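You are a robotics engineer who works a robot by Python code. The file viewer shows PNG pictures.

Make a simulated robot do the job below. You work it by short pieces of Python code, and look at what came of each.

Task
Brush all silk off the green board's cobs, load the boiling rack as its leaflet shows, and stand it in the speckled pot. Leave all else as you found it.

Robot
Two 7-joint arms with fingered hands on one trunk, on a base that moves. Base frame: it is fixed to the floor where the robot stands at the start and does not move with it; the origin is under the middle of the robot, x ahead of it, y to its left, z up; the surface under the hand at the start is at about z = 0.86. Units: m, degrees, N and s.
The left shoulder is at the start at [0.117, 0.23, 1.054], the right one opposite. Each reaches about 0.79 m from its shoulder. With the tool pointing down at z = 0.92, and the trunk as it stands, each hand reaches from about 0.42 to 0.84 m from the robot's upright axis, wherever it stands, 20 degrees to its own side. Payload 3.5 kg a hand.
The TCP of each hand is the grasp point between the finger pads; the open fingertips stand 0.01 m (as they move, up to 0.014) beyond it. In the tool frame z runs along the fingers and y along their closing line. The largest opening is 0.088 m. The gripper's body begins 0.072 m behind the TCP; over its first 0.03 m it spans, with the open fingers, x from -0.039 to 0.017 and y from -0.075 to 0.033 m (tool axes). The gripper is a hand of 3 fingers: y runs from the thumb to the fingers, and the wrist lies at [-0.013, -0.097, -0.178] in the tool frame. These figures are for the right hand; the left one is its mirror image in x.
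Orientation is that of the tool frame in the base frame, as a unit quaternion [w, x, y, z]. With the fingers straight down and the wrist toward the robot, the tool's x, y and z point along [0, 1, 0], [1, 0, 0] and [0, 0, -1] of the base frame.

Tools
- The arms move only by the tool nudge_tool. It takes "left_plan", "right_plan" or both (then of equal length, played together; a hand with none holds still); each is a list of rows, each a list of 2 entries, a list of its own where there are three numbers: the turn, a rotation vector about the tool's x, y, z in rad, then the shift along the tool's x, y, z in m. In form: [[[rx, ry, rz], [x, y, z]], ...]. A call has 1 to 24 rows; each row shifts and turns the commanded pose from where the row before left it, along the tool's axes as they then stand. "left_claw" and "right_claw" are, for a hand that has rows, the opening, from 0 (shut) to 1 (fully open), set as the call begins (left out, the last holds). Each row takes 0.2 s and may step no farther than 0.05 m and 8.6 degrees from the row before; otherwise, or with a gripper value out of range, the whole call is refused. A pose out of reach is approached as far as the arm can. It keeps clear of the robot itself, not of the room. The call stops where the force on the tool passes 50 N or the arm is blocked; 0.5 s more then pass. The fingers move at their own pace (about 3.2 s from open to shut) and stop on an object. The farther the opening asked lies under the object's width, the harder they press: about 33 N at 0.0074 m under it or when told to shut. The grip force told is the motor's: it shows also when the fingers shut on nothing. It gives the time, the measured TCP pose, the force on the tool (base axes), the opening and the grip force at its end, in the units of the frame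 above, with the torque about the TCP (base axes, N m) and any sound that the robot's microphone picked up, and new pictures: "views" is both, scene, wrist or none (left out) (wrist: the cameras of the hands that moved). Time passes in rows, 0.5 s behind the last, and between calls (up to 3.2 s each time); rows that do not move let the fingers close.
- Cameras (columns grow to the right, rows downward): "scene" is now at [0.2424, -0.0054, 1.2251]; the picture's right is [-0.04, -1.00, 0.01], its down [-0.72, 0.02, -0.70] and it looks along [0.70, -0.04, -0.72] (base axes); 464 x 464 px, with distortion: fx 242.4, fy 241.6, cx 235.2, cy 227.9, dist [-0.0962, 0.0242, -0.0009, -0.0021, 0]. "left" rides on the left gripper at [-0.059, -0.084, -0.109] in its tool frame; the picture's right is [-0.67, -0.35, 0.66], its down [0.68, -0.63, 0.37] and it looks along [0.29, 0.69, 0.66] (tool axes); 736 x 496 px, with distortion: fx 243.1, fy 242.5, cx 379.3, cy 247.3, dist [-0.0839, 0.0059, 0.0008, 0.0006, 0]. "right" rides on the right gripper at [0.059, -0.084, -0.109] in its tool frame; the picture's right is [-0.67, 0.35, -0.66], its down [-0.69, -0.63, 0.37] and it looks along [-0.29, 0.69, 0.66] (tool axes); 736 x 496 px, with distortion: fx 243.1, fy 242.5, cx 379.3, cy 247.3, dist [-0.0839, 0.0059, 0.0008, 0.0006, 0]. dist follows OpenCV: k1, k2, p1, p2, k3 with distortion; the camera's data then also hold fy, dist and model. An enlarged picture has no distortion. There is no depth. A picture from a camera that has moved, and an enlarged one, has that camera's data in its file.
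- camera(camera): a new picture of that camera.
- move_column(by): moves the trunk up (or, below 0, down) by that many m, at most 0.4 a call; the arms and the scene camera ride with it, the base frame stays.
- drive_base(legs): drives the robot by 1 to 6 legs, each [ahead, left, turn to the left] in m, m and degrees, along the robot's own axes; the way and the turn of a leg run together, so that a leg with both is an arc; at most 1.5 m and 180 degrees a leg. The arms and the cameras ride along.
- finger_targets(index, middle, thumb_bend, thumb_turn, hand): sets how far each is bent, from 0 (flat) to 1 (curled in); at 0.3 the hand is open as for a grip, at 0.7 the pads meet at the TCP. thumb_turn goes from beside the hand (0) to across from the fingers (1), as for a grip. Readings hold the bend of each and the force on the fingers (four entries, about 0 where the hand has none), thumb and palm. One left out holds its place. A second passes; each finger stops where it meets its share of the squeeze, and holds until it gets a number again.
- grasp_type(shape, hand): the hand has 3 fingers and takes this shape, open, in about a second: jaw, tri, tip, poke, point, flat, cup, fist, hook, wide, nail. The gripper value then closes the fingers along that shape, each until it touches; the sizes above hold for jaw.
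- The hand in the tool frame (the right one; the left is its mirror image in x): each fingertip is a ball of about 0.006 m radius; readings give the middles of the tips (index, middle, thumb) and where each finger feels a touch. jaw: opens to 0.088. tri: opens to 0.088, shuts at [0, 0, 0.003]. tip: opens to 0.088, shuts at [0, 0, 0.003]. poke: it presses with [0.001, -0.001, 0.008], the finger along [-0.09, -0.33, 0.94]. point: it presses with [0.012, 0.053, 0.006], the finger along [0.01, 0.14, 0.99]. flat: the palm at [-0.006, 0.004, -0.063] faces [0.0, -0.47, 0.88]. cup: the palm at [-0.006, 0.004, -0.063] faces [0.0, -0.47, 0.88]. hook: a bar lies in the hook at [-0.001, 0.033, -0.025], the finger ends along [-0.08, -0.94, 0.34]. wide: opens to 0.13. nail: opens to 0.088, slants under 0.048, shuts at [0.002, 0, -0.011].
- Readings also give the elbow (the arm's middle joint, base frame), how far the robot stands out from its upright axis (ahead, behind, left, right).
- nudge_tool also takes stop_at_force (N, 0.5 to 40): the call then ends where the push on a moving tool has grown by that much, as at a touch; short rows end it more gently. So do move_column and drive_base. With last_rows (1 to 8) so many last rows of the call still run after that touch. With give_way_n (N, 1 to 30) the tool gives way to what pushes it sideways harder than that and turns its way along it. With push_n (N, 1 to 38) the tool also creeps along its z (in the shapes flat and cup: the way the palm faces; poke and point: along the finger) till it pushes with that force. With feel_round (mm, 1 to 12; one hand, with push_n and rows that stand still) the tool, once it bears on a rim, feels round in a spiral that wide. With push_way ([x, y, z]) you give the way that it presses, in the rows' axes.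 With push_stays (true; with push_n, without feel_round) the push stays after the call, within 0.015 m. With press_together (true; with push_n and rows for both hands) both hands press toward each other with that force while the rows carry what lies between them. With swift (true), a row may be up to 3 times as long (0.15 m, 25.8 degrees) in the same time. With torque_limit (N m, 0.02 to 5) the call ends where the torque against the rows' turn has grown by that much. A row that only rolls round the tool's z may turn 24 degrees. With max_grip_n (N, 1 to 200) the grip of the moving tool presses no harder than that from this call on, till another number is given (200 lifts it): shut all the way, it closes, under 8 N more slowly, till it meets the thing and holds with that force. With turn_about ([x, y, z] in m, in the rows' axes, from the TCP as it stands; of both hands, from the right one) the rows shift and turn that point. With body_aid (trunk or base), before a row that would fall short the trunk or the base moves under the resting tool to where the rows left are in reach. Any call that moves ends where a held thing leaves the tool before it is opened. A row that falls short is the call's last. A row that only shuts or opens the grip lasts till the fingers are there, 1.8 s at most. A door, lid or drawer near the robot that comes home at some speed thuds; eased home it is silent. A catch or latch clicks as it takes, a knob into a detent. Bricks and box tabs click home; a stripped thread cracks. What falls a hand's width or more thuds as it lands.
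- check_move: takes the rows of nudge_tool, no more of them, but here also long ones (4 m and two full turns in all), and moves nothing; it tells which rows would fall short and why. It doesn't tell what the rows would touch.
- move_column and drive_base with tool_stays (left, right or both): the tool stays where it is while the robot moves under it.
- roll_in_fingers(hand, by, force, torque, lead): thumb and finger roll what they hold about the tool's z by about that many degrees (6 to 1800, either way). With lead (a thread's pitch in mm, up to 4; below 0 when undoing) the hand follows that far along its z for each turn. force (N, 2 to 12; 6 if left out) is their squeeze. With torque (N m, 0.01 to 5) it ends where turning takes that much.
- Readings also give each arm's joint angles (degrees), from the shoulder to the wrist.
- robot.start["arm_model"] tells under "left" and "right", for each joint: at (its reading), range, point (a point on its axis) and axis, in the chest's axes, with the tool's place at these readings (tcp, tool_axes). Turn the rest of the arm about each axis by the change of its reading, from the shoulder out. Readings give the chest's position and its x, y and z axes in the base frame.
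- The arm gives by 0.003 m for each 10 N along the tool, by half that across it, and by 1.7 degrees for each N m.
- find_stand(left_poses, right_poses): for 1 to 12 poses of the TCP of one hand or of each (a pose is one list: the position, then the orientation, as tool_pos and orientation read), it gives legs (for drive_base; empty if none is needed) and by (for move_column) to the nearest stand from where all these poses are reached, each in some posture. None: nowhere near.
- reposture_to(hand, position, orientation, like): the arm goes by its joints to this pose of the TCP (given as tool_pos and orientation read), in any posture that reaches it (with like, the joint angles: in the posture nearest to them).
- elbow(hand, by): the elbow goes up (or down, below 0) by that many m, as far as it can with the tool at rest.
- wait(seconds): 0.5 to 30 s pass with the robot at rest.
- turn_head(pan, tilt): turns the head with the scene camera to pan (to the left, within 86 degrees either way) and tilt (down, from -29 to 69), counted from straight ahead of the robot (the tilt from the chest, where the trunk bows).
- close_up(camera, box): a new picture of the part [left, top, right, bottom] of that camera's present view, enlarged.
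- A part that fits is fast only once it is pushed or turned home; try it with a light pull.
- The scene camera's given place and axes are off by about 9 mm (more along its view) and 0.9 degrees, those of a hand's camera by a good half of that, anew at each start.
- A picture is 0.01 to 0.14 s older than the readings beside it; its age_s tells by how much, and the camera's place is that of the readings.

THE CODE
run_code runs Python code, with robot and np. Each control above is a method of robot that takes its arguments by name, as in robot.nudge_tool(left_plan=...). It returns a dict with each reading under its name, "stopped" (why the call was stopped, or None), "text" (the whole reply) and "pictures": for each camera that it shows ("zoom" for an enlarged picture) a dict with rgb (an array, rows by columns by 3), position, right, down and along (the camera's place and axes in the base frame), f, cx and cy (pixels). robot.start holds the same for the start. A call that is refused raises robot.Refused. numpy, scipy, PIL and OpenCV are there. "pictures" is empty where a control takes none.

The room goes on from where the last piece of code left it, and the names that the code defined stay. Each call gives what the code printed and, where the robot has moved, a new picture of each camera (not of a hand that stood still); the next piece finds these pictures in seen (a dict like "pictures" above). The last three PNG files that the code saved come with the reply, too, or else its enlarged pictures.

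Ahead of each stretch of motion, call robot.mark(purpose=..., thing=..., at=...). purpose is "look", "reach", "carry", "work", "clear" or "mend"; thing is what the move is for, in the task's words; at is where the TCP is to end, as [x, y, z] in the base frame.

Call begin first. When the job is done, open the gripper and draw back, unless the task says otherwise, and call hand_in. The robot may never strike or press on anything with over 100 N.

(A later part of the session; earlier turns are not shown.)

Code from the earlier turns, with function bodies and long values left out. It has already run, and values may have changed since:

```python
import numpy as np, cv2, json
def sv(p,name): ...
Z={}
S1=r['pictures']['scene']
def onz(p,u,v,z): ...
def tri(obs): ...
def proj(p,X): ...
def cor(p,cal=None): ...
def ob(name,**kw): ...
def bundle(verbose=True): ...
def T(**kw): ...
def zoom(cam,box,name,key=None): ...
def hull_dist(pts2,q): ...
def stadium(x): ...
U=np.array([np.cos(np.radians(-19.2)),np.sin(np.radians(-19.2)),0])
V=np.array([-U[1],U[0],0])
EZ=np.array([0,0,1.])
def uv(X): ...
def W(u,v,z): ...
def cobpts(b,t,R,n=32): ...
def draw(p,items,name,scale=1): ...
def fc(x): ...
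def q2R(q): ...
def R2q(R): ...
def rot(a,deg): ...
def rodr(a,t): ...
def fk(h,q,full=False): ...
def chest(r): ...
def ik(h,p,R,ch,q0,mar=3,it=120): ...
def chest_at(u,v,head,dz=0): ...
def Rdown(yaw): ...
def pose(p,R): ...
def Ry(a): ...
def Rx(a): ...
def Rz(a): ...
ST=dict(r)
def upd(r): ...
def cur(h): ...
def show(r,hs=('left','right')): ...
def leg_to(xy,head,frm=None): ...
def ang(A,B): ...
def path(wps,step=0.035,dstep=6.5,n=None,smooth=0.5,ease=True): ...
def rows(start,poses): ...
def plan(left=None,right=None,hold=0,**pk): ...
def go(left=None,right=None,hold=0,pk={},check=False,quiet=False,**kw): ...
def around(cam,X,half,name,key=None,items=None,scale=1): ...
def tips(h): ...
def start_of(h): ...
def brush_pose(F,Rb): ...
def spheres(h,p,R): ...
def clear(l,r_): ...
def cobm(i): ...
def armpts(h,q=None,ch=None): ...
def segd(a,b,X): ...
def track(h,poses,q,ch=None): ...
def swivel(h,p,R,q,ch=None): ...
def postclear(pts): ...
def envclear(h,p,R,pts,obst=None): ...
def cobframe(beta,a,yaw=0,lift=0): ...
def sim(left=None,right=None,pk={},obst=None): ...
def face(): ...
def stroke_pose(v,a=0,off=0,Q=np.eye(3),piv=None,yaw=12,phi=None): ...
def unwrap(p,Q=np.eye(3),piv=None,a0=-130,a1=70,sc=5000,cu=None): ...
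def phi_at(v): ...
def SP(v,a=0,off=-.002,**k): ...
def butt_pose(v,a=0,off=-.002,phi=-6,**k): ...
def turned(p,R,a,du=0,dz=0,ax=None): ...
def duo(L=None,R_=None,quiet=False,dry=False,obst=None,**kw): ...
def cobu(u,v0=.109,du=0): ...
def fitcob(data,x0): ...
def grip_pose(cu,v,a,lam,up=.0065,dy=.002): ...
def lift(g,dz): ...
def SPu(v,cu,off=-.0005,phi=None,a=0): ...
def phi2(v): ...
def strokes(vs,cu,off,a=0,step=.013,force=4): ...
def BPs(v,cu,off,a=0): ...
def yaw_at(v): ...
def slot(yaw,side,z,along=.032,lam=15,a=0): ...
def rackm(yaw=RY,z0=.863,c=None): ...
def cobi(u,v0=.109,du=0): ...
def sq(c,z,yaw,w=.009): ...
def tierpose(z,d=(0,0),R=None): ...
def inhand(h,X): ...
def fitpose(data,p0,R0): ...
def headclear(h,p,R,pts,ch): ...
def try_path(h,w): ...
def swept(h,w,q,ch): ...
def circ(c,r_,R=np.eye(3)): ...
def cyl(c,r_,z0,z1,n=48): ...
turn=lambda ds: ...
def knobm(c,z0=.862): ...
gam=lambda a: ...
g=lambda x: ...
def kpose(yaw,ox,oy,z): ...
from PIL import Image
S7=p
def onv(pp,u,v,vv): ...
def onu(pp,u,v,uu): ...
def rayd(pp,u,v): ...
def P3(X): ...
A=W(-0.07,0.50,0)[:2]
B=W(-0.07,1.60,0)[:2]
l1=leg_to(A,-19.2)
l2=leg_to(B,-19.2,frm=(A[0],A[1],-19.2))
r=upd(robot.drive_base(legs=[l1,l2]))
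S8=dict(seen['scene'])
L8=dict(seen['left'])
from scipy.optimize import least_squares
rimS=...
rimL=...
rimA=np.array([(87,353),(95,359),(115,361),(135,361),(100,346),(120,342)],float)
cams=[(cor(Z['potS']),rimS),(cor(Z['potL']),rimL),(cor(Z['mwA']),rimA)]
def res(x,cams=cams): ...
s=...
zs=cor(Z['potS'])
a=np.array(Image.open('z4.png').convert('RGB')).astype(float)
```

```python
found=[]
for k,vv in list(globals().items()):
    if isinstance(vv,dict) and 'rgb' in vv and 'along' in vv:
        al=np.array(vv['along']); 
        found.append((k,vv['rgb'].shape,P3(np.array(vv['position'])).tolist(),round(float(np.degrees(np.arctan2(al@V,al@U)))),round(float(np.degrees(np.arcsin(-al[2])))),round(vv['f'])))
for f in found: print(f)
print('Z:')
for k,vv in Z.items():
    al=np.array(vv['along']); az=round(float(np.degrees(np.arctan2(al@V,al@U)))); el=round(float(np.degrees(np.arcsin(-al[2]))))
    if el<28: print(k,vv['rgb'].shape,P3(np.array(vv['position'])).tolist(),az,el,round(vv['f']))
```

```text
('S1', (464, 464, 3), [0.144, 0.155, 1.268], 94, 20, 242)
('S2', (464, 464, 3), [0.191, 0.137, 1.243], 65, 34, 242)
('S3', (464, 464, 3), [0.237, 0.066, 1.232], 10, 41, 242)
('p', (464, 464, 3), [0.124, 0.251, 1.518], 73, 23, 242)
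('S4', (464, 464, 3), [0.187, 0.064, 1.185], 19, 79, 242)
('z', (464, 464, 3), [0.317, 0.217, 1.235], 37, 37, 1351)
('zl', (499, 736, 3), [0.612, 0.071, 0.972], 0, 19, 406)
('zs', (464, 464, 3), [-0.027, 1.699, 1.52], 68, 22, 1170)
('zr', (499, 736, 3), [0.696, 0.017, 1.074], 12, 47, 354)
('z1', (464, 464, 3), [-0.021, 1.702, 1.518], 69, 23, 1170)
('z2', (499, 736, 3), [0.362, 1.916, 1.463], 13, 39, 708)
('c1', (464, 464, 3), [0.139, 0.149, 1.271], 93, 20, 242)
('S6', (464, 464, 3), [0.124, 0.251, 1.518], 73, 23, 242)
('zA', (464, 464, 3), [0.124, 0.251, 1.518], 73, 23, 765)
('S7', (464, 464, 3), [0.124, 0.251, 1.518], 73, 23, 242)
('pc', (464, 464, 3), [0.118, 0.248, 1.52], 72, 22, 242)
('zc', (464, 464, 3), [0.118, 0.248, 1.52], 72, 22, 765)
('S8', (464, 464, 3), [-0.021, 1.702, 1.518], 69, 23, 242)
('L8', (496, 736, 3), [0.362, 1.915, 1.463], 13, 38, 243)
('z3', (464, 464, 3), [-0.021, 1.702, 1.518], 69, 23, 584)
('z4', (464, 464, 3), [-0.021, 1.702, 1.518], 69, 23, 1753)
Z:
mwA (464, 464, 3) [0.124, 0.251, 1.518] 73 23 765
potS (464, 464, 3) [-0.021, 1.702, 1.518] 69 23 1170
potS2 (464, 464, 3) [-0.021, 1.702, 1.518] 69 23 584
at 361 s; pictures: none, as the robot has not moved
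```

```python
Image.fromarray(S1['rgb']).resize((928,928),Image.LANCZOS).save('a1.png')
sp=robot.start['pictures']
print(sp.keys())
Image.fromarray(sp['scene']['rgb']).resize((928,928),Image.LANCZOS).save('a2.png')
Image.fromarray(np.vstack([sp['left']['rgb'],sp['right']['rgb']])).save('a3.png')
```

```text
dict_keys(['scene', 'right', 'left'])
at 361 s; pictures: a1.png, a2.png, a3.png
```

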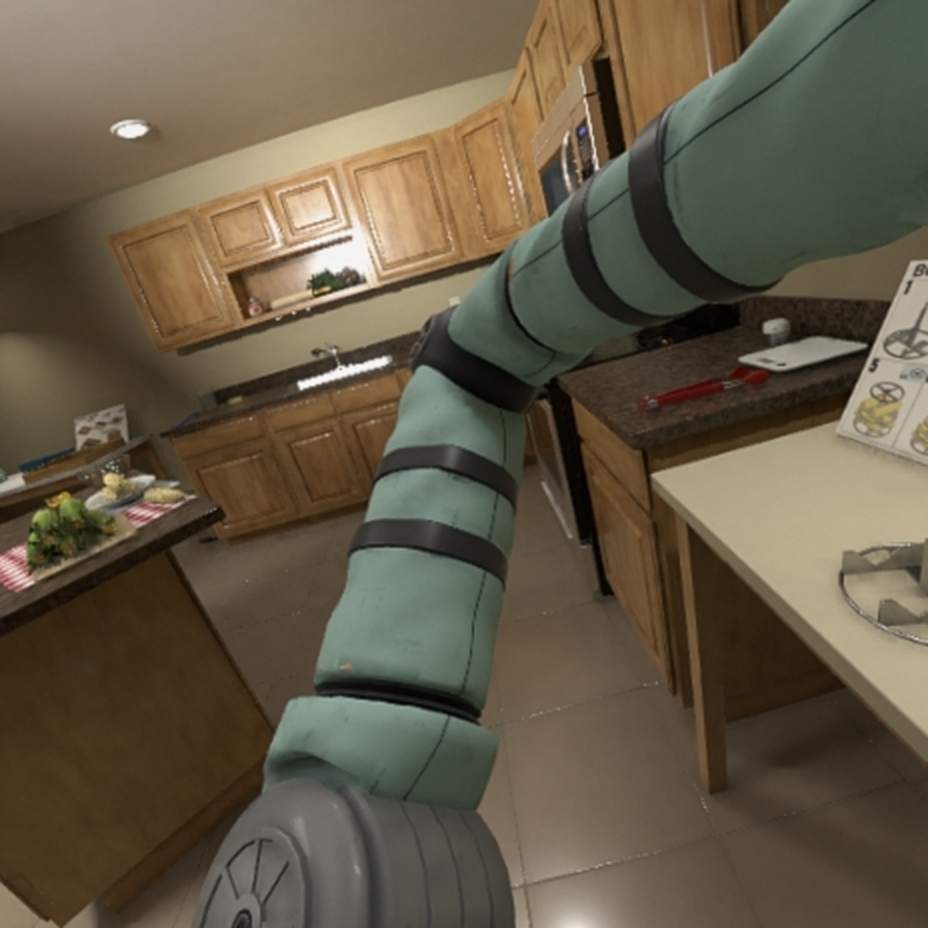

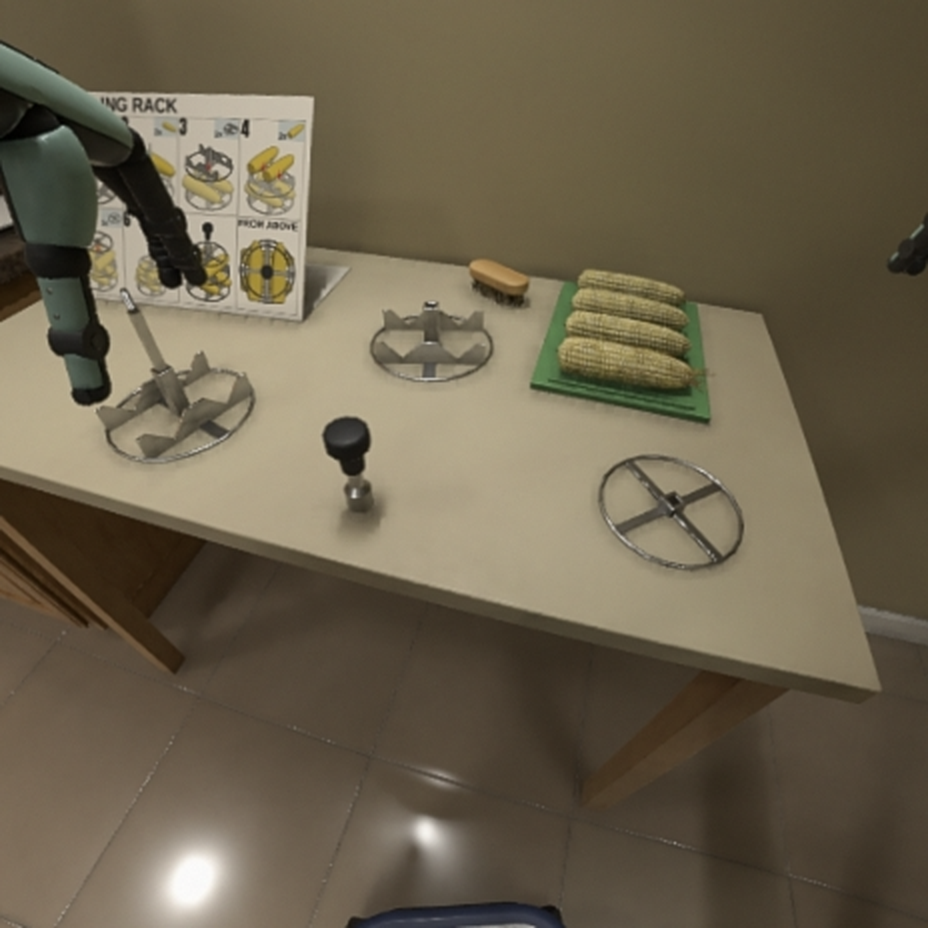

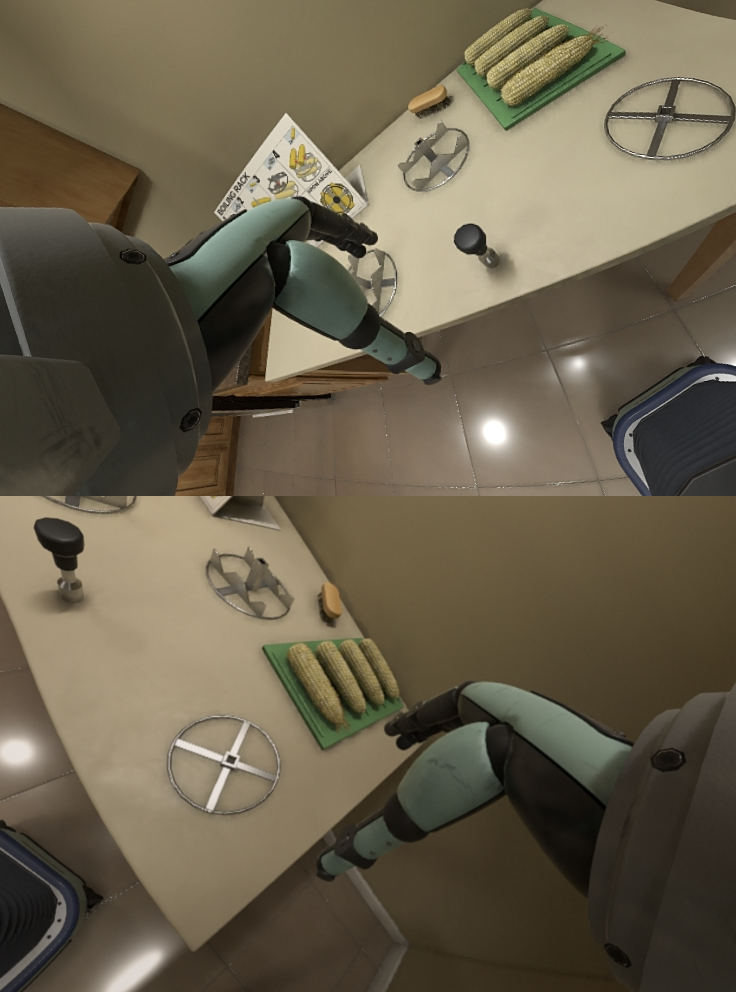

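```python
robot.mark(purpose='look', thing='the speckled pot', at=[float(x) for x in ST['left_tool_pos']])
r=upd(robot.turn_head(pan=-86,tilt=18))
S9=dict(r['pictures']['scene']); S9['cam']='scene'
Image.fromarray(S9['rgb']).resize((928,928),Image.LANCZOS).save('a1.png')
```

```text
at 363 s; pictures: scene, a1.png
```

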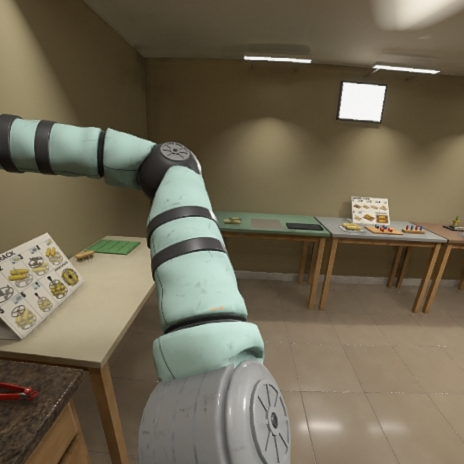

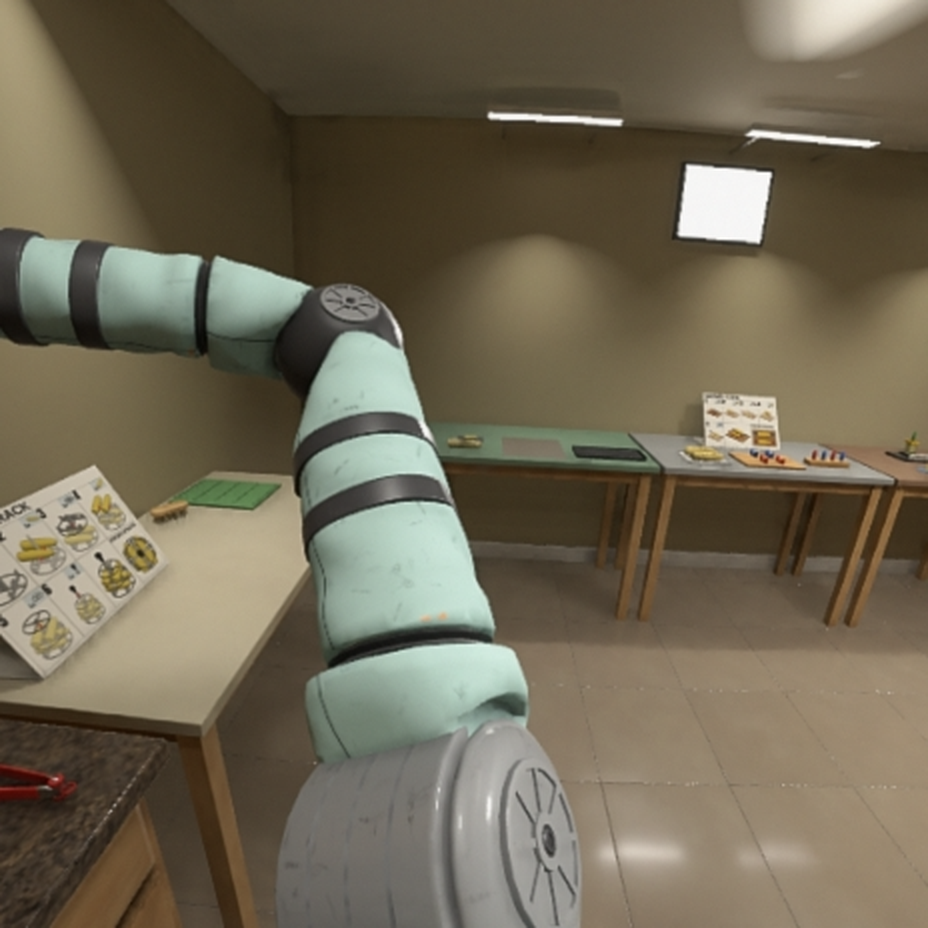

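```python
zoom('scene',[210,170,330,290],'b1.png')
zoom('scene',[334,160,464,290],'b2.png')
a=np.hstack([np.array(Image.open(f).convert('RGB').resize((696,696),Image.LANCZOS)) for f in ('b1.png','b2.png')])
Image.fromarray(a).save('b12.png')
r=upd(robot.turn_head(pan=86,tilt=20))
S10=dict(r['pictures']['scene']); S10['cam']='scene'
Image.fromarray(S10['rgb']).resize((928,928),Image.LANCZOS).save('a1.png')
c=Image.fromarray(S1['rgb']).crop((0,180,130,320)).resize((910,980),Image.LANCZOS); c.save('a2.png')
```

```text
at 366 s; pictures: scene, b12.png, a1.png, a2.png
```

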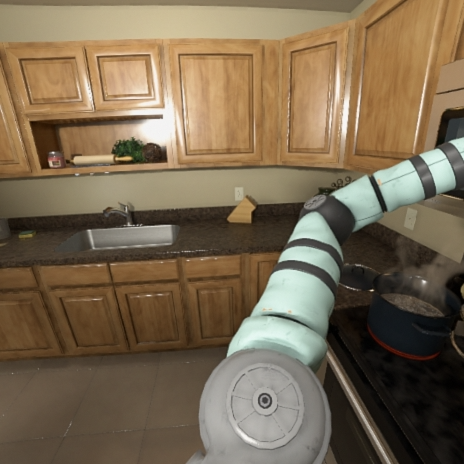

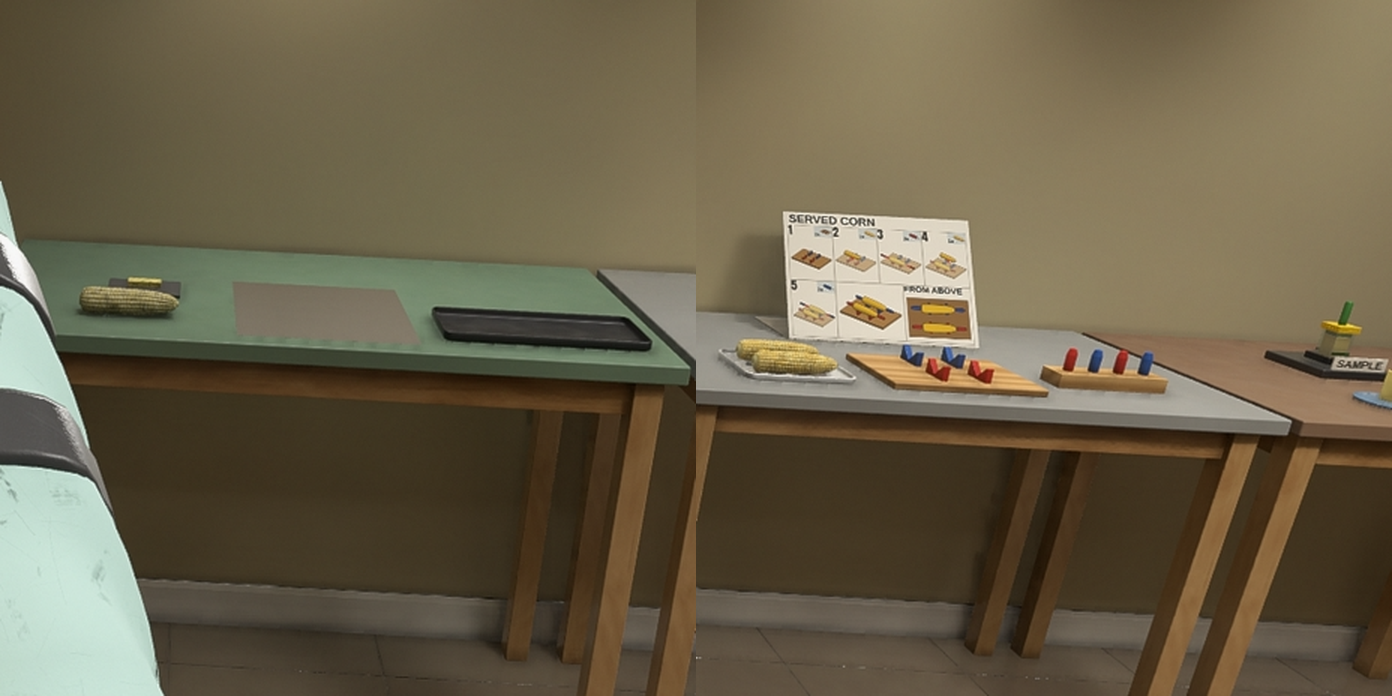

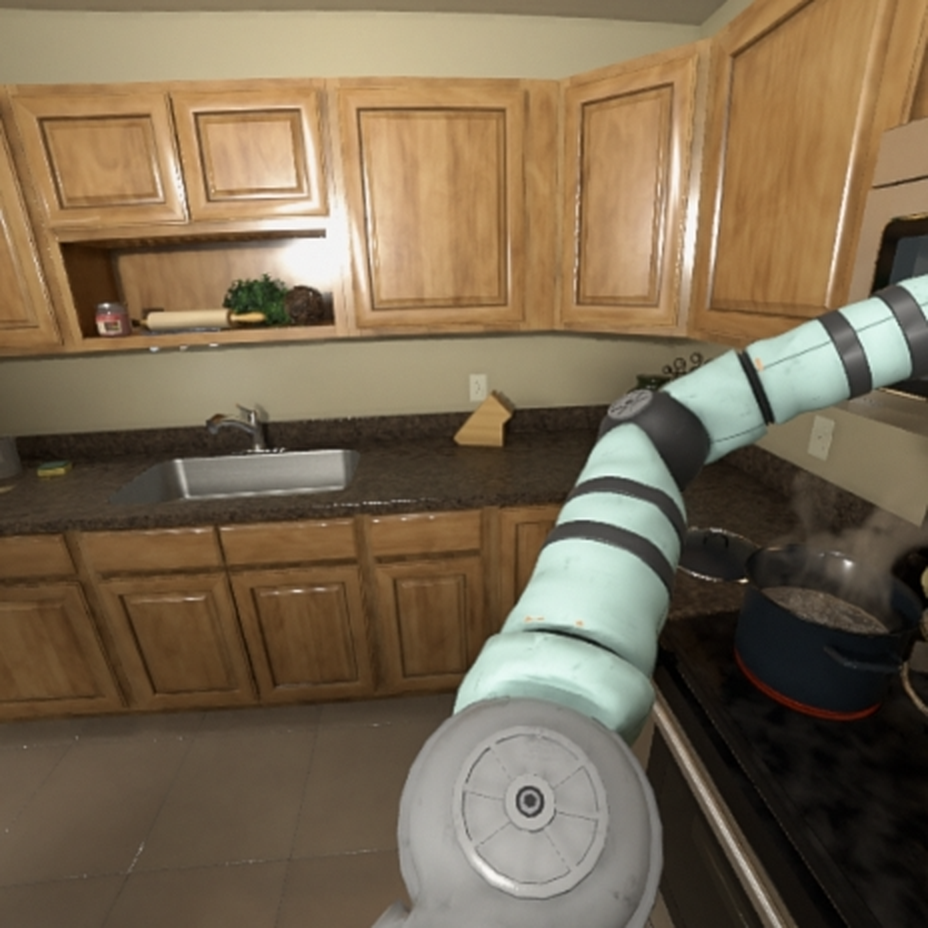

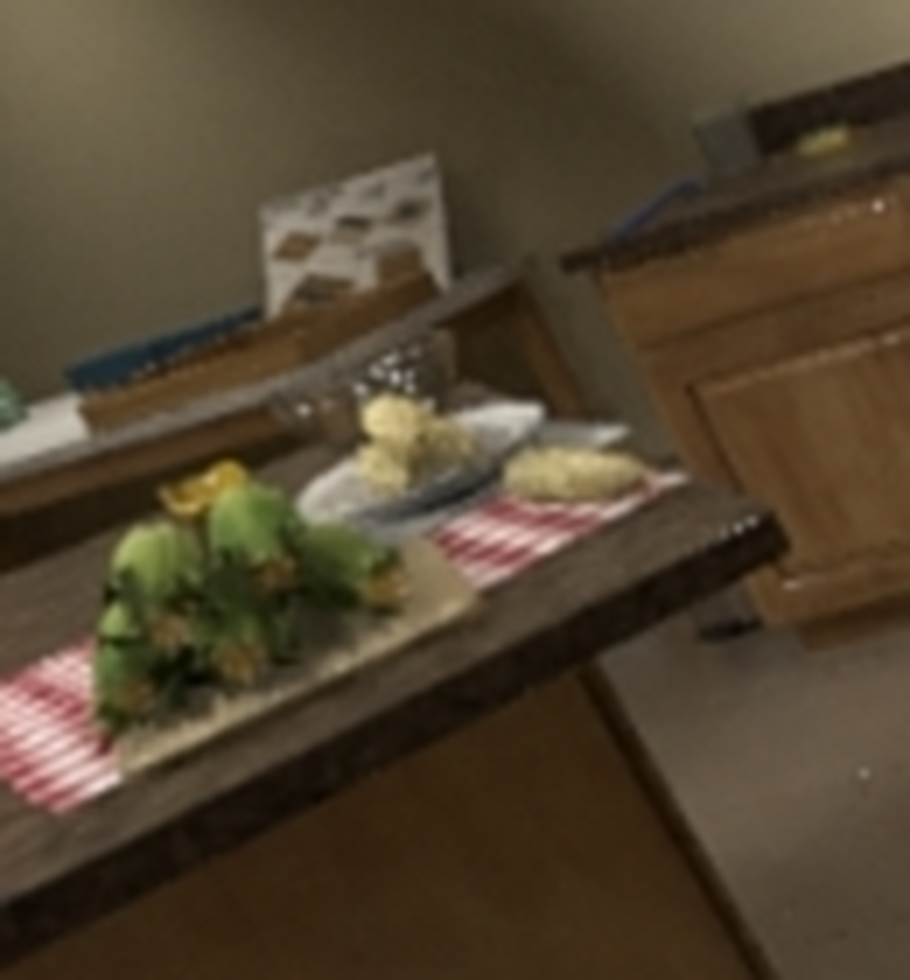

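```python
zoom('scene',[0,200,70,270],'b1.png')
zoom('scene',[290,150,370,230],'b2.png')
a=np.hstack([np.array(Image.open(f).convert('RGB').resize((696,696),Image.LANCZOS)) for f in ('b1.png','b2.png')])
Image.fromarray(a).save('b12.png')
zoom('left',[380,415,500,496],'b3.png')
a=np.array(Image.open('b3.png').convert('RGB')).astype(float)
Image.fromarray(np.clip(a*2.5,0,255).astype('uint8')).save('b3.png')
zoom('scene',[330,250,400,320],'b4.png')
Image.open('b4.png').resize((928,928),Image.LANCZOS).save('b4.png')
```

```text
at 366 s; pictures: b12.png, b3.png, b4.png
```

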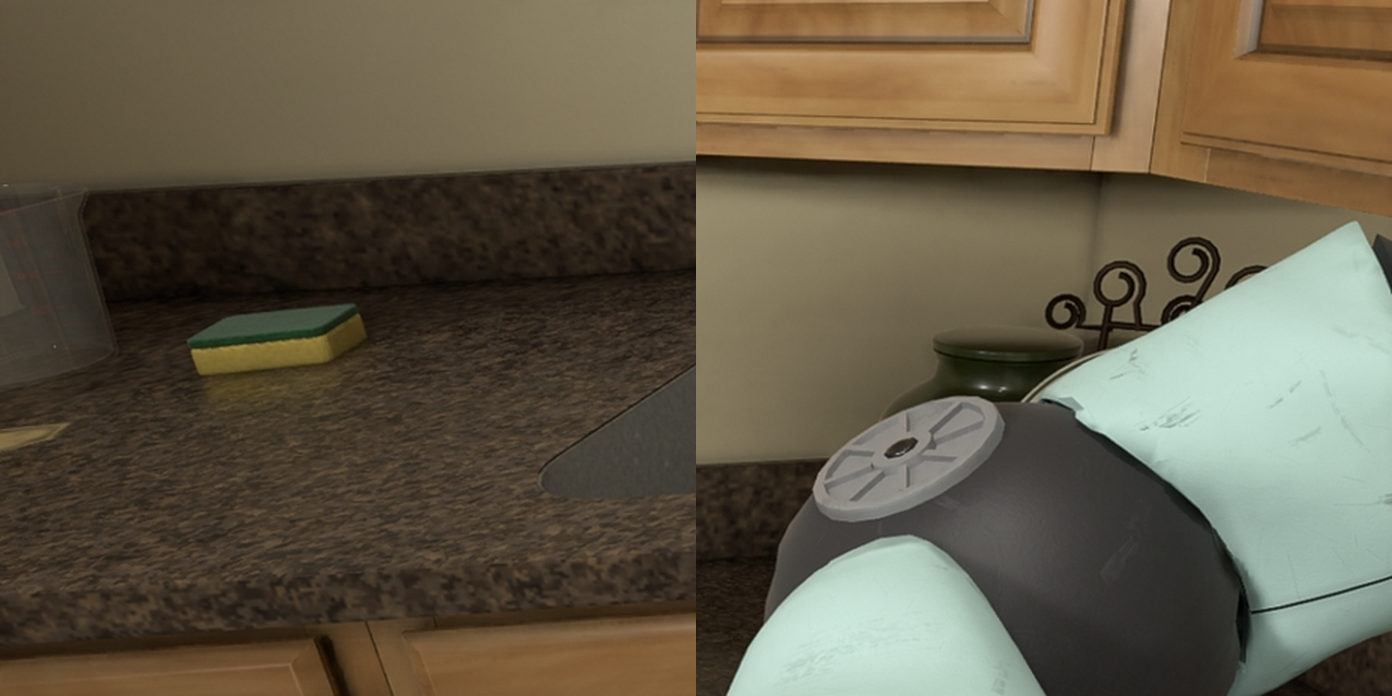

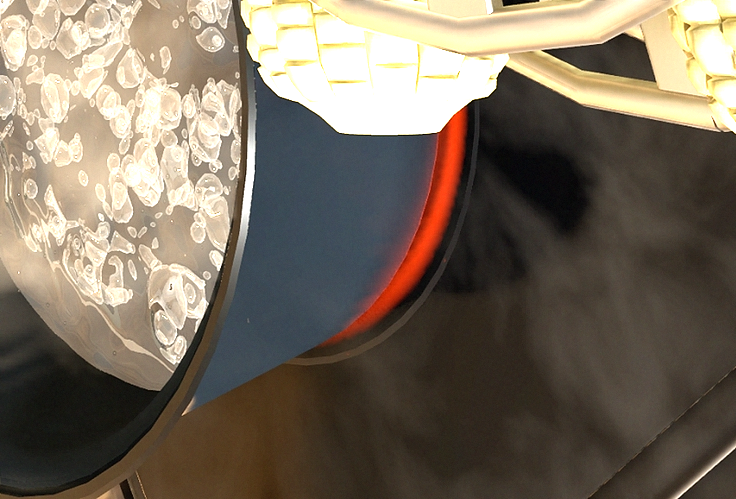

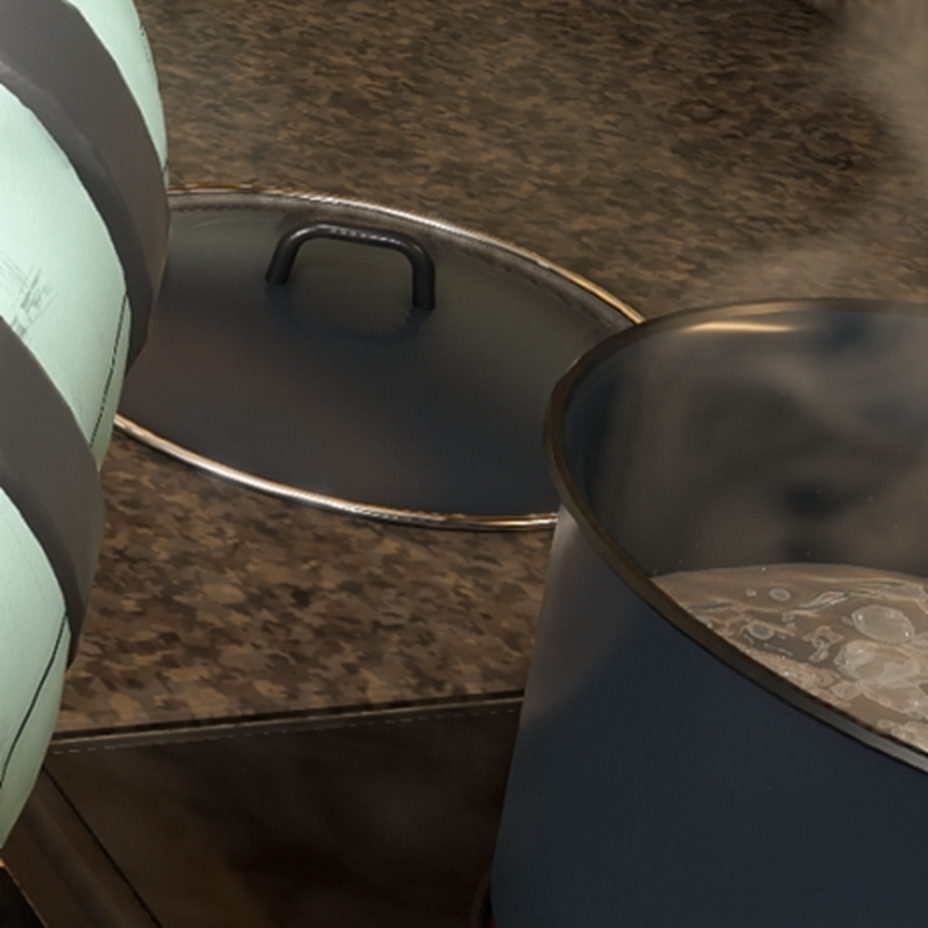

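```python
S1['cam']='scene'; c1=cor(S1); c7=cor(S7); c10=cor(S10); c8=cor(S8)
for nm,px in [('isl corner',(219,507)),('isl edge left',(0,612)),('isl far end',(135,470))]:
    print(nm,P3(onz(c1,px[0]/2,px[1]/2,0.925)))
print('isl floor S1',P3(onz(c1,62/2,922/2,0)),P3(onz(c1,265/2,770/2,0)))
print('isl floor S7',P3(onz(c7,46/2,885/2,0)),P3(onz(c7,2/2,925/2,0)), 'top corner', P3(onz(c7,2/2,595/2,0.925)))
print('sink counter floor',P3(onz(c10,20/2,718/2,0)),P3(onz(c10,440/2,692/2,0)),'top edge',P3(onz(c10,20/2,527/2,0.925)),P3(onz(c10,540/2,497/2,0.925)))
# microwave far bottom corner, oven handle end: triangulate
print('mw corner', T(mwA=(138,250),potS2=(425/2,175/2)))
print('oven handle end', T(mwA=(38,427),potS2=(66/2,788/2)))
print('stove corner', T(mwA=(56,403),potS2=(119/2,699/2)))
```

```text
isl corner [-0.558  1.227  0.925]
isl edge left [-0.914  0.929  0.925]
isl far end [-1.348  2.021  0.925]
isl floor S1 [-1.326  0.882  0.   ] [-0.861  1.241  0.   ]
isl floor S7 [-0.801  1.251  0.   ] [-0.864  1.19   0.   ] top corner [-0.574  1.259  0.925]
sink counter floor [-1.763  3.148  0.   ] [-0.102  3.18   0.   ] top edge [-1.277  2.963  0.925] [0.235 2.993 0.925]
mw corner (array([1.3713, 2.0898, 1.3302]), array([0.0022, 0.0022]))
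oven handle end (array([1.0515, 2.1676, 0.8661]), array([0., 0.]))
stove corner (array([1.1125, 2.1661, 0.9245]), array([0.0016, 0.0016]))
at 366 s; pictures: none, as the robot has not moved
```

```python
POTC=W(0.5393,2.2656,0); RIMZ=1.083; RIMR=0.1216
bx,by,bh=ST['robot x, y, heading']
rel=rot(EZ,-bh)@(np.array(ST['left_tool_pos'])-np.array([bx,by,0]))
hd=-19.2-34.0
tgt=W(0.50,2.2656,0)
B=(tgt-rot(EZ,hd)@rel)[:2]
l=leg_to(B,hd); print(rel,P3(np.r_[B,0]),l)
r=upd(robot.turn_head(pan=-86,tilt=20))
robot.mark(purpose='carry', thing='loaded rack to the speckled pot', at=[float(x) for x in W(0.50,2.2656,1.357)])
r=upd(robot.drive_base(legs=[l]))
show(r,['left'])
S11=dict(r['pictures']['scene']); S11['cam']='scene'
Image.fromarray(S11['rgb']).resize((928,928),Image.LANCZOS).save('a1.png')
```

```text
[0.5373 0.3575 1.359 ] [-0.145  2.27   0.   ] [-0.2635386790995815, 0.6275100594638955, -34.1]
t 373.3 stopped None base [0.6187, 2.1905, -53.6] chest [0.6077, 2.2047, 1.275]
  left pos [1.2192, 1.9762, 1.3576] uv [0.5015 2.2672 1.3576] F [-0.2, 0.5, -13.3] T [-0.14, -0.06, 0.01] gap 0.0139 grip 32.7 ff [14.8, 16.8, 0.0, 0.0, 29.7, 0.0] q [94.6, 82.1, -57.8, 83.5, 121.4, -95.6, 45.8]
  > left_touch: [[-0.0037, 0.0066, 0.0024], [0.0093, 0.0089, 0.0026], [0.0004, -0.0117, 0.0025]]
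  > stops so far: 1
at 374 s; pictures: scene, right, left, a1.png
```

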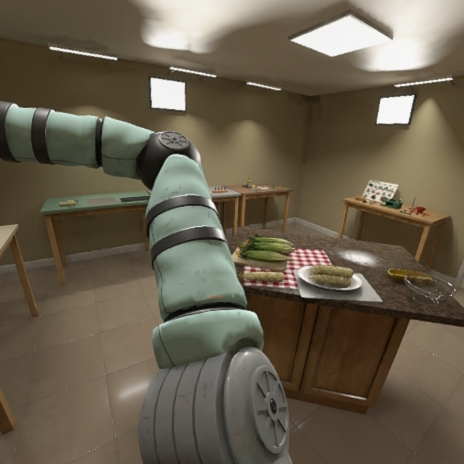

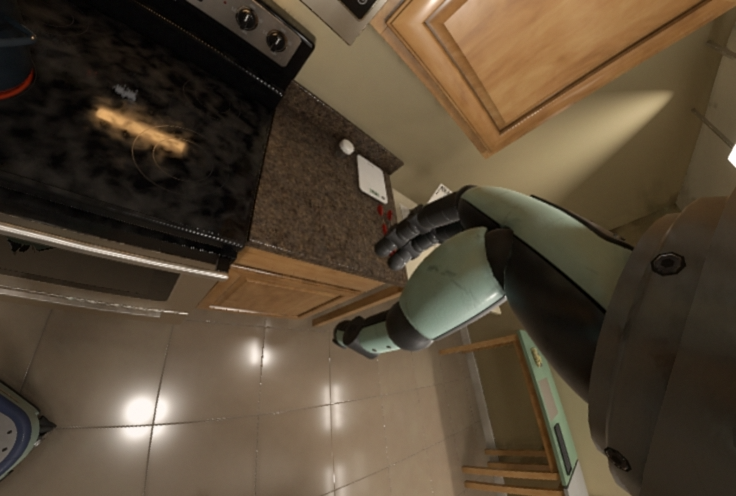

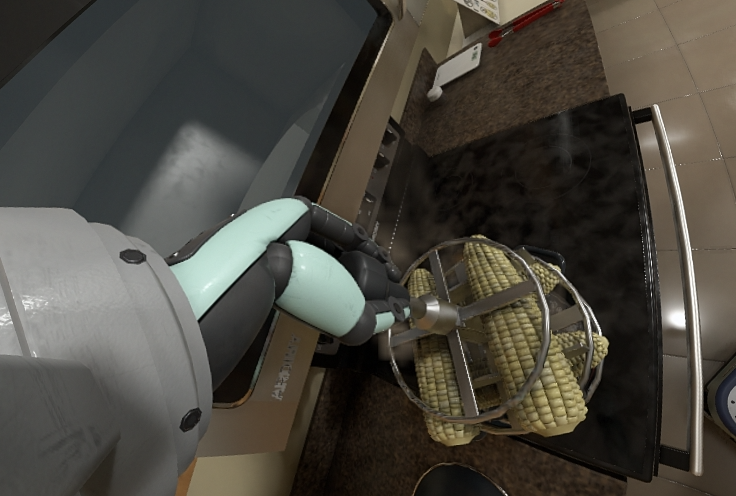

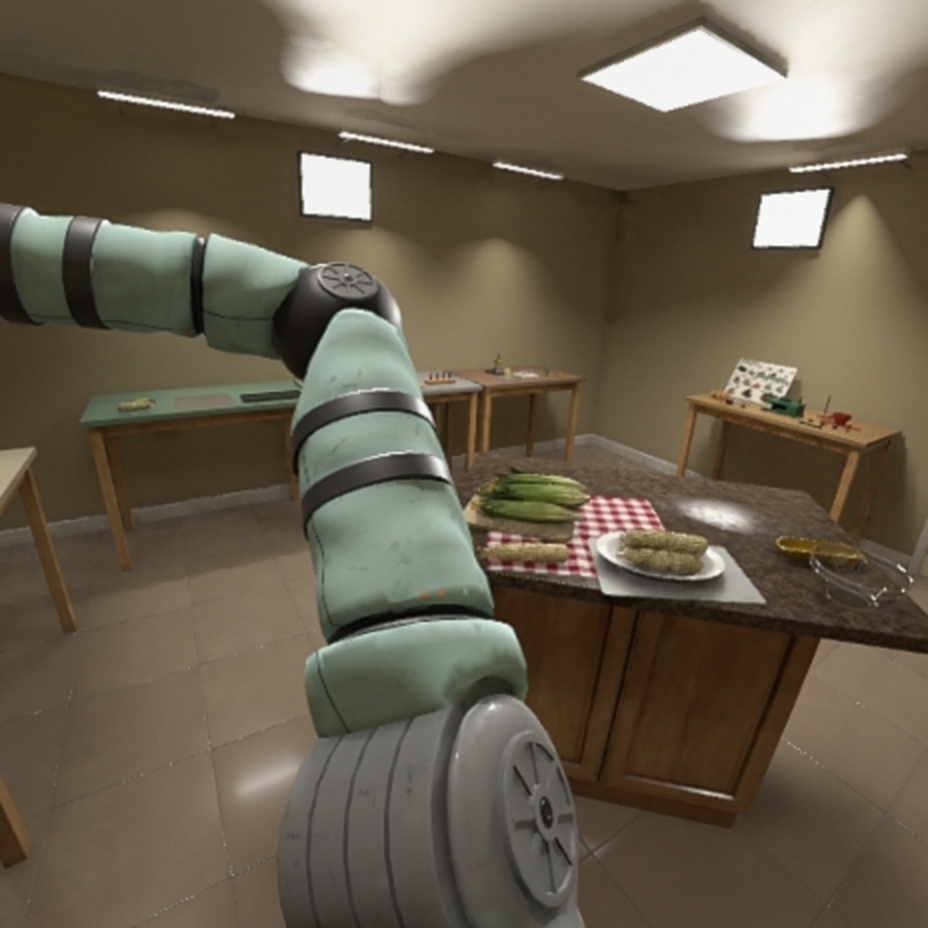

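```python
r=upd(robot.turn_head(pan=38,tilt=35))
S12=dict(r['pictures']['scene']); S12['cam']='scene'
pL,RL=cur('left')
items=[('line',circ(POTC+EZ*RIMZ,RIMR)),('line',circ(pL-EZ*0.197,0.085)),('line',np.array([pL,pL-EZ*0.2]))]
za=around('scene',W(0.52,2.266,1.17),85,'c1.png','hangS',items=items,scale=2)
Image.fromarray(Z['hangS']['rgb']).resize((928,928),Image.LANCZOS).save('c2.png')
zb=zoom('left',[350,215,700,451],'c3.png','hangL')
Image.open('c3.png').resize((1472,998),Image.LANCZOS).save('c3.png')
print(Z['hangL']['rgb'].shape)
```

```text
Traceback (most recent call last):
  File "code126", line 6, in <module>
    za=around('scene',W(0.52,2.266,1.17),85,'c1.png','hangS',items=items,scale=2)
  File "code26", line 9, in around
    if items: draw(z,items,name,scale)
              ~~~~^^^^^^^^^^^^^^^^^^^^
  File "code15", line 30, in draw
    x=(proj(q,np.array(X))+.5)*scale-.5
              ~~~~~~~~^^^
ValueError: setting an array element with a sequence. The requested array has an inhomogeneous shape after 1 dimensions. The detected shape was (2,) + inhomogeneous part.
at 377 s; pictures: scene, c1.png
```

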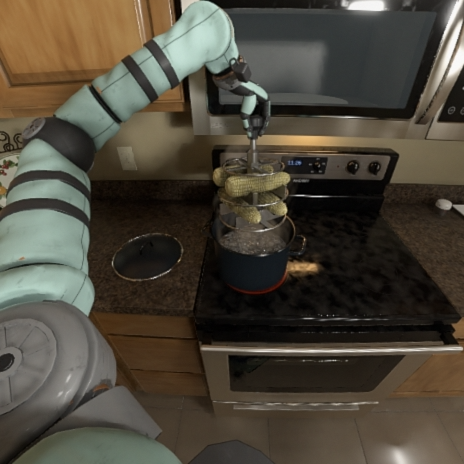

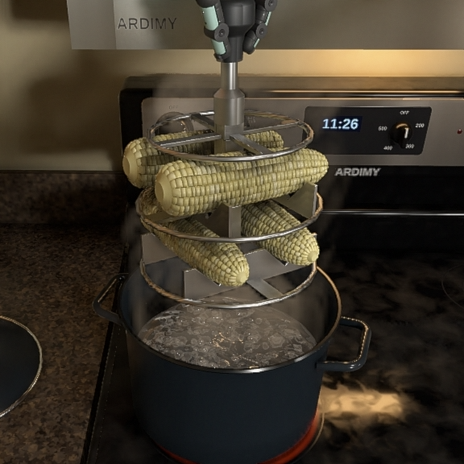

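```python
items=[circ(POTC+EZ*RIMZ,RIMR),circ(pL-EZ*0.197,0.085),('line',np.array([pL,pL-EZ*0.2]))]
draw(Z['hangS'],items,'c1.png',2)
Image.fromarray(Z['hangS']['rgb']).resize((928,928),Image.LANCZOS).save('c2.png')
zb=zoom('left',[350,215,700,451],'c3.png','hangL')
Image.open('c3.png').resize((1472,998),Image.LANCZOS).save('c3.png')
print(Z['hangL']['rgb'].shape)
```

```text
(499, 736, 3)
at 377 s; pictures: c1.png, c2.png, c3.png
```

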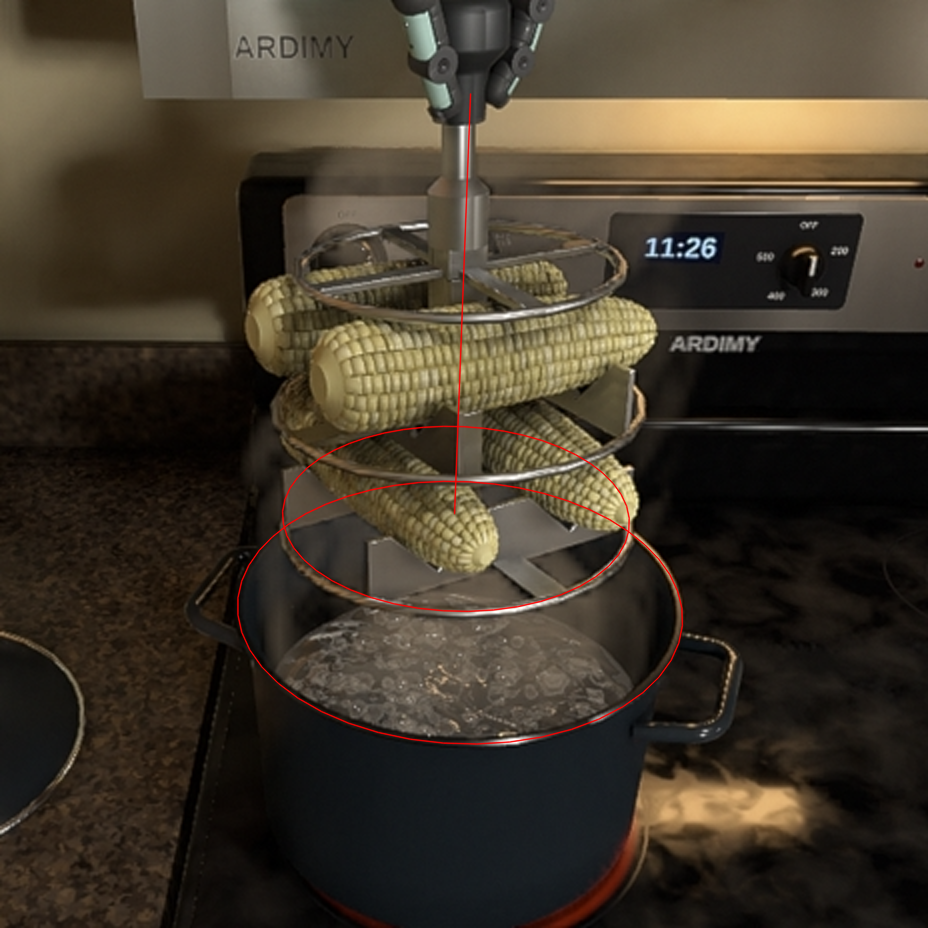

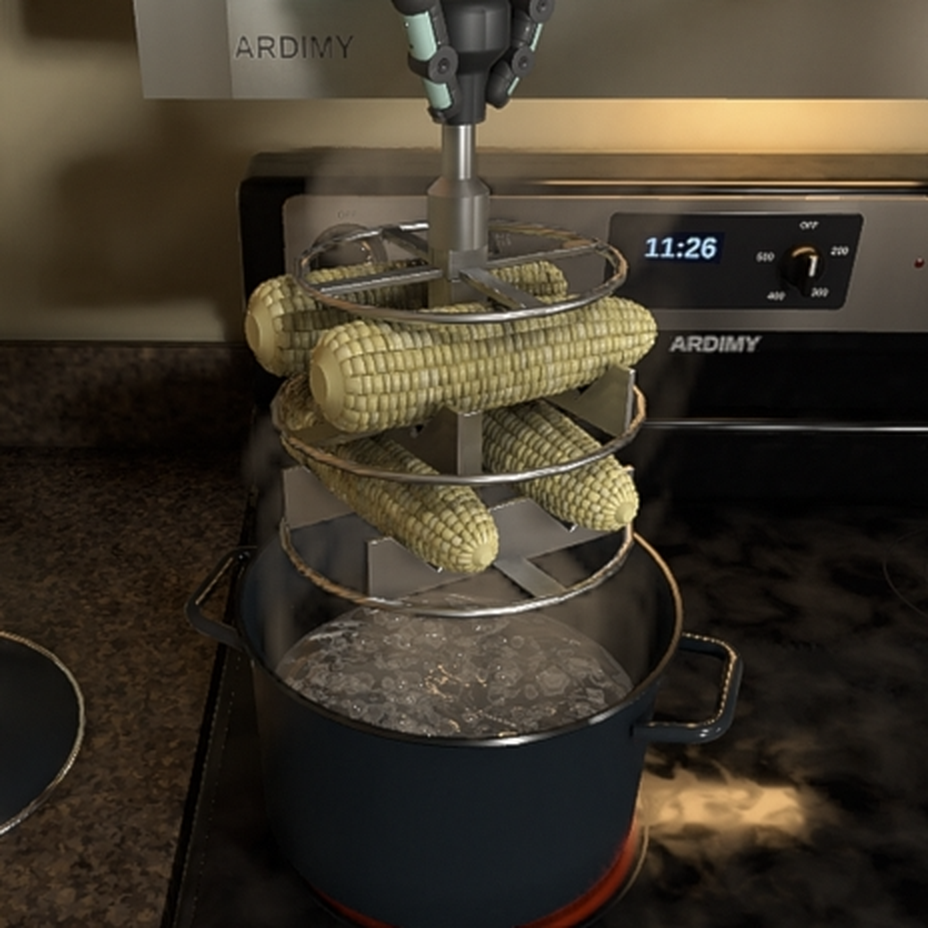

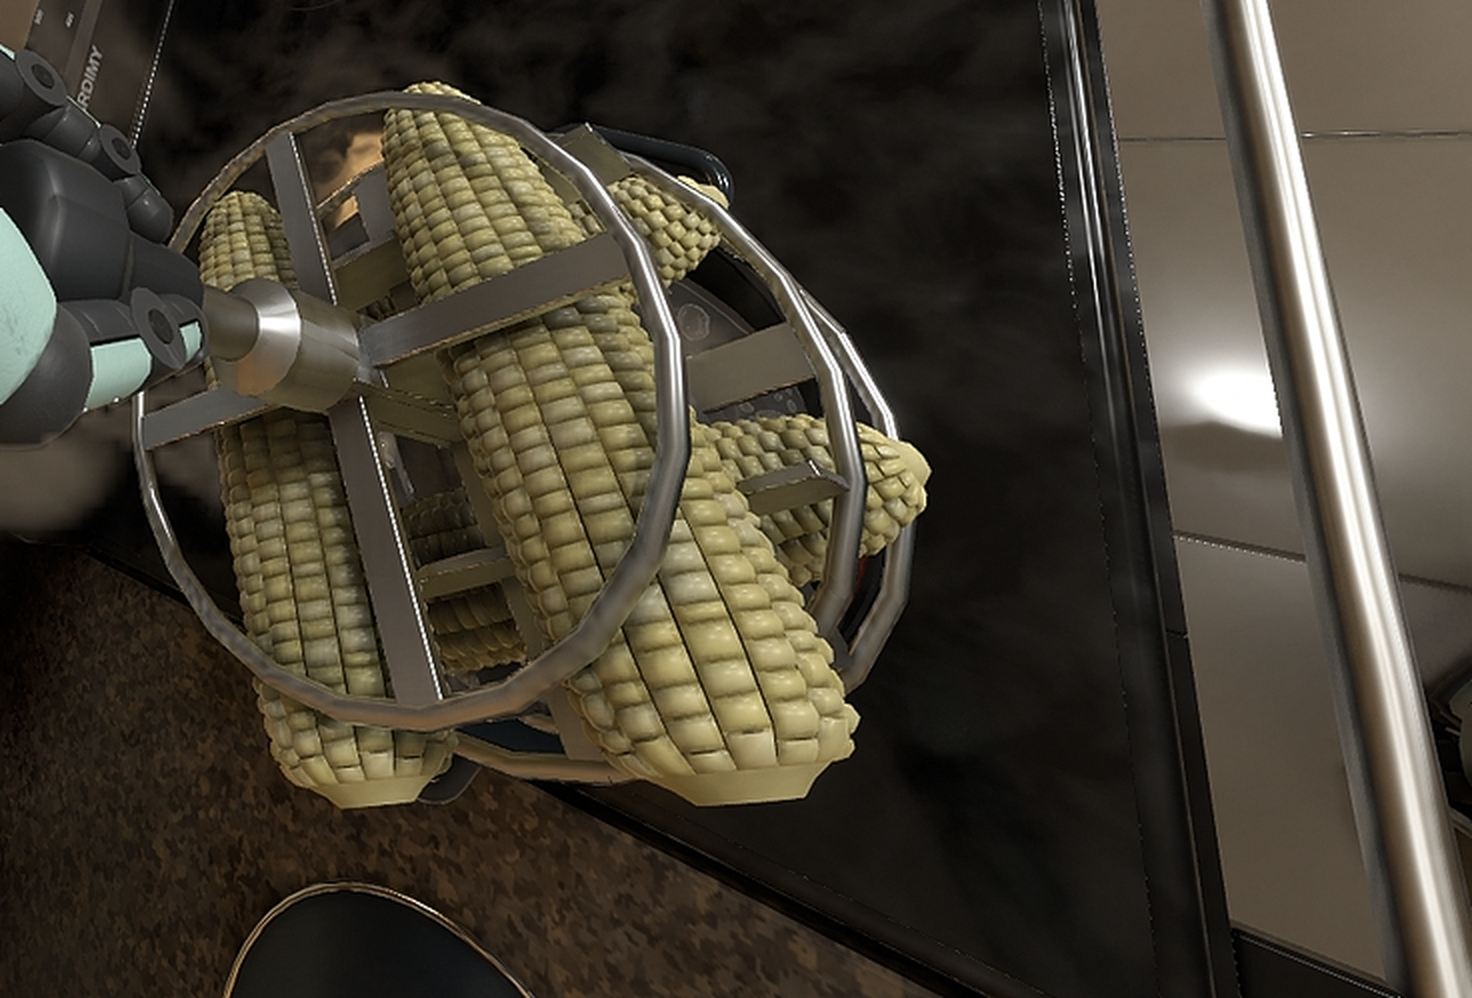

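```python
ringsS=[[(284,535),(300,565),(340,592),(400,609),(460,613),(520,607),(580,585),(620,556),(631,533)],
[(276,410),(292,440),(330,463),(390,477),(460,480),(530,474),(590,456),(630,430),(643,405)],
[(296,275),(320,298),(370,311),(440,318),(510,316),(570,305),(612,286),(624,265),(600,244),(560,231),(330,243)]]
ringsL=[[(830,325),(870,390),(900,560),(885,620),(860,670),(520,762),(600,770)],
[(640,165),(720,220),(790,295),(835,390),(850,490),(842,580)],
[(137,420),(150,510),(190,600),(250,665),(330,703),(420,716),(510,697),(590,640),(655,550),(678,450),(672,340),(635,250),(580,175),(500,120),(410,100),(320,115),(240,165),(185,225)]]
cS,cL=cor(Z['hangS']),cor(Z['hangL'])
th=np.linspace(0,2*np.pi,1440)
def rres(x):
    c=W(x[0],x[1],x[2]); n=EZ+x[3]*U+x[4]*V; n/=np.linalg.norm(n)
    e1=np.cross(V,n); e1/=np.linalg.norm(e1); e2=np.cross(n,e1)
    out=[]
    for i,(h,rr) in enumerate([(0,x[7]),(x[5],x[7]),(x[6],x[8])]):
        C=c+n*h+rr*(np.outer(np.cos(th),e1)+np.outer(np.sin(th),e2))
        for pp,pts in ((cS,ringsS[i]),(cL,ringsL[i])):
            q=proj(pp,C); dist=np.linalg.norm(c+n*h-pp['position'])
            for a in pts:
                out.append(np.min(np.linalg.norm(q-(np.array(a)/2-0.25),axis=1))/pp['f']*dist*1000)
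    return np.array(out)
x0=np.array([0.50,2.267,1.16,0.001,0.001,0.06,0.125,0.085,0.07])
s=least_squares(lambda d:rres(x0+(d-1)*0.1),np.ones(9),diff_step=2e-3)
xr=x0+(s.x-1)*0.1
print(np.round(xr,4),'rms',np.sqrt(np.mean(s.fun**2)).round(2),'tilt deg',np.degrees(xr[3:5]).round(1))
print('TCP',P3(pL))
# cob ends
for nm,a,b in [('up near butt',(322,380),(752,800)),('up far butt',(255,328),(378,805)),('low tip near',(484,553),(926,468)),('low tip right',(625,513),(722,192))]:
    X,e=T(hangS=(a[0]/2,a[1]/2),hangL=(b[0]/2,b[1]/2)); ax=W(xr[0],xr[1],xr[2])+(X[2]-xr[2])*(EZ+xr[3]*U+xr[4]*V)
    print(nm,P3(X),np.round(e,4),'radius',np.linalg.norm((X-ax)[:2]).round(3))
rim2=np.array([(238,600),(250,655),(290,697),(350,727),(430,741),(500,741),(570,725),(630,697),(670,655),(682,605),(668,565),(640,535),(252,558)])/2
cams3=cams+[(cS,rim2)]
s=least_squares(lambda x:res(x,cams3),[0.54,2.266,1.083,0.1216],diff_step=1e-4); print('pot',np.round(s.x,4),np.sqrt(np.mean(s.fun**2)).round(2))
PX=s.x
print('water far edge', [P3(onu(cS,450/2,592/2,PX[0]+0.115))])
```

```text
[0.4884 2.2715 1.1668 0.0659 0.004  0.0623 0.1223 0.0851 0.0696] rms 1.69 tilt deg [3.8 0.2]
TCP [0.503 2.27  1.358]
up near butt [0.418 2.325 1.272] [0.0001 0.0001] radius 0.094
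up far butt [0.48  2.359 1.265] [0.0003 0.0003] radius 0.089
low tip near [0.398 2.259 1.205] [0.0001 0.0001] radius 0.094
low tip right [0.437 2.196 1.202] [0.0017 0.0017] radius 0.093
pot [0.5393 2.2656 1.0832 0.1217] 1.17
water far edge [array([0.654, 2.267, 1.001])]
at 377 s; pictures: none, as the robot has not moved
```

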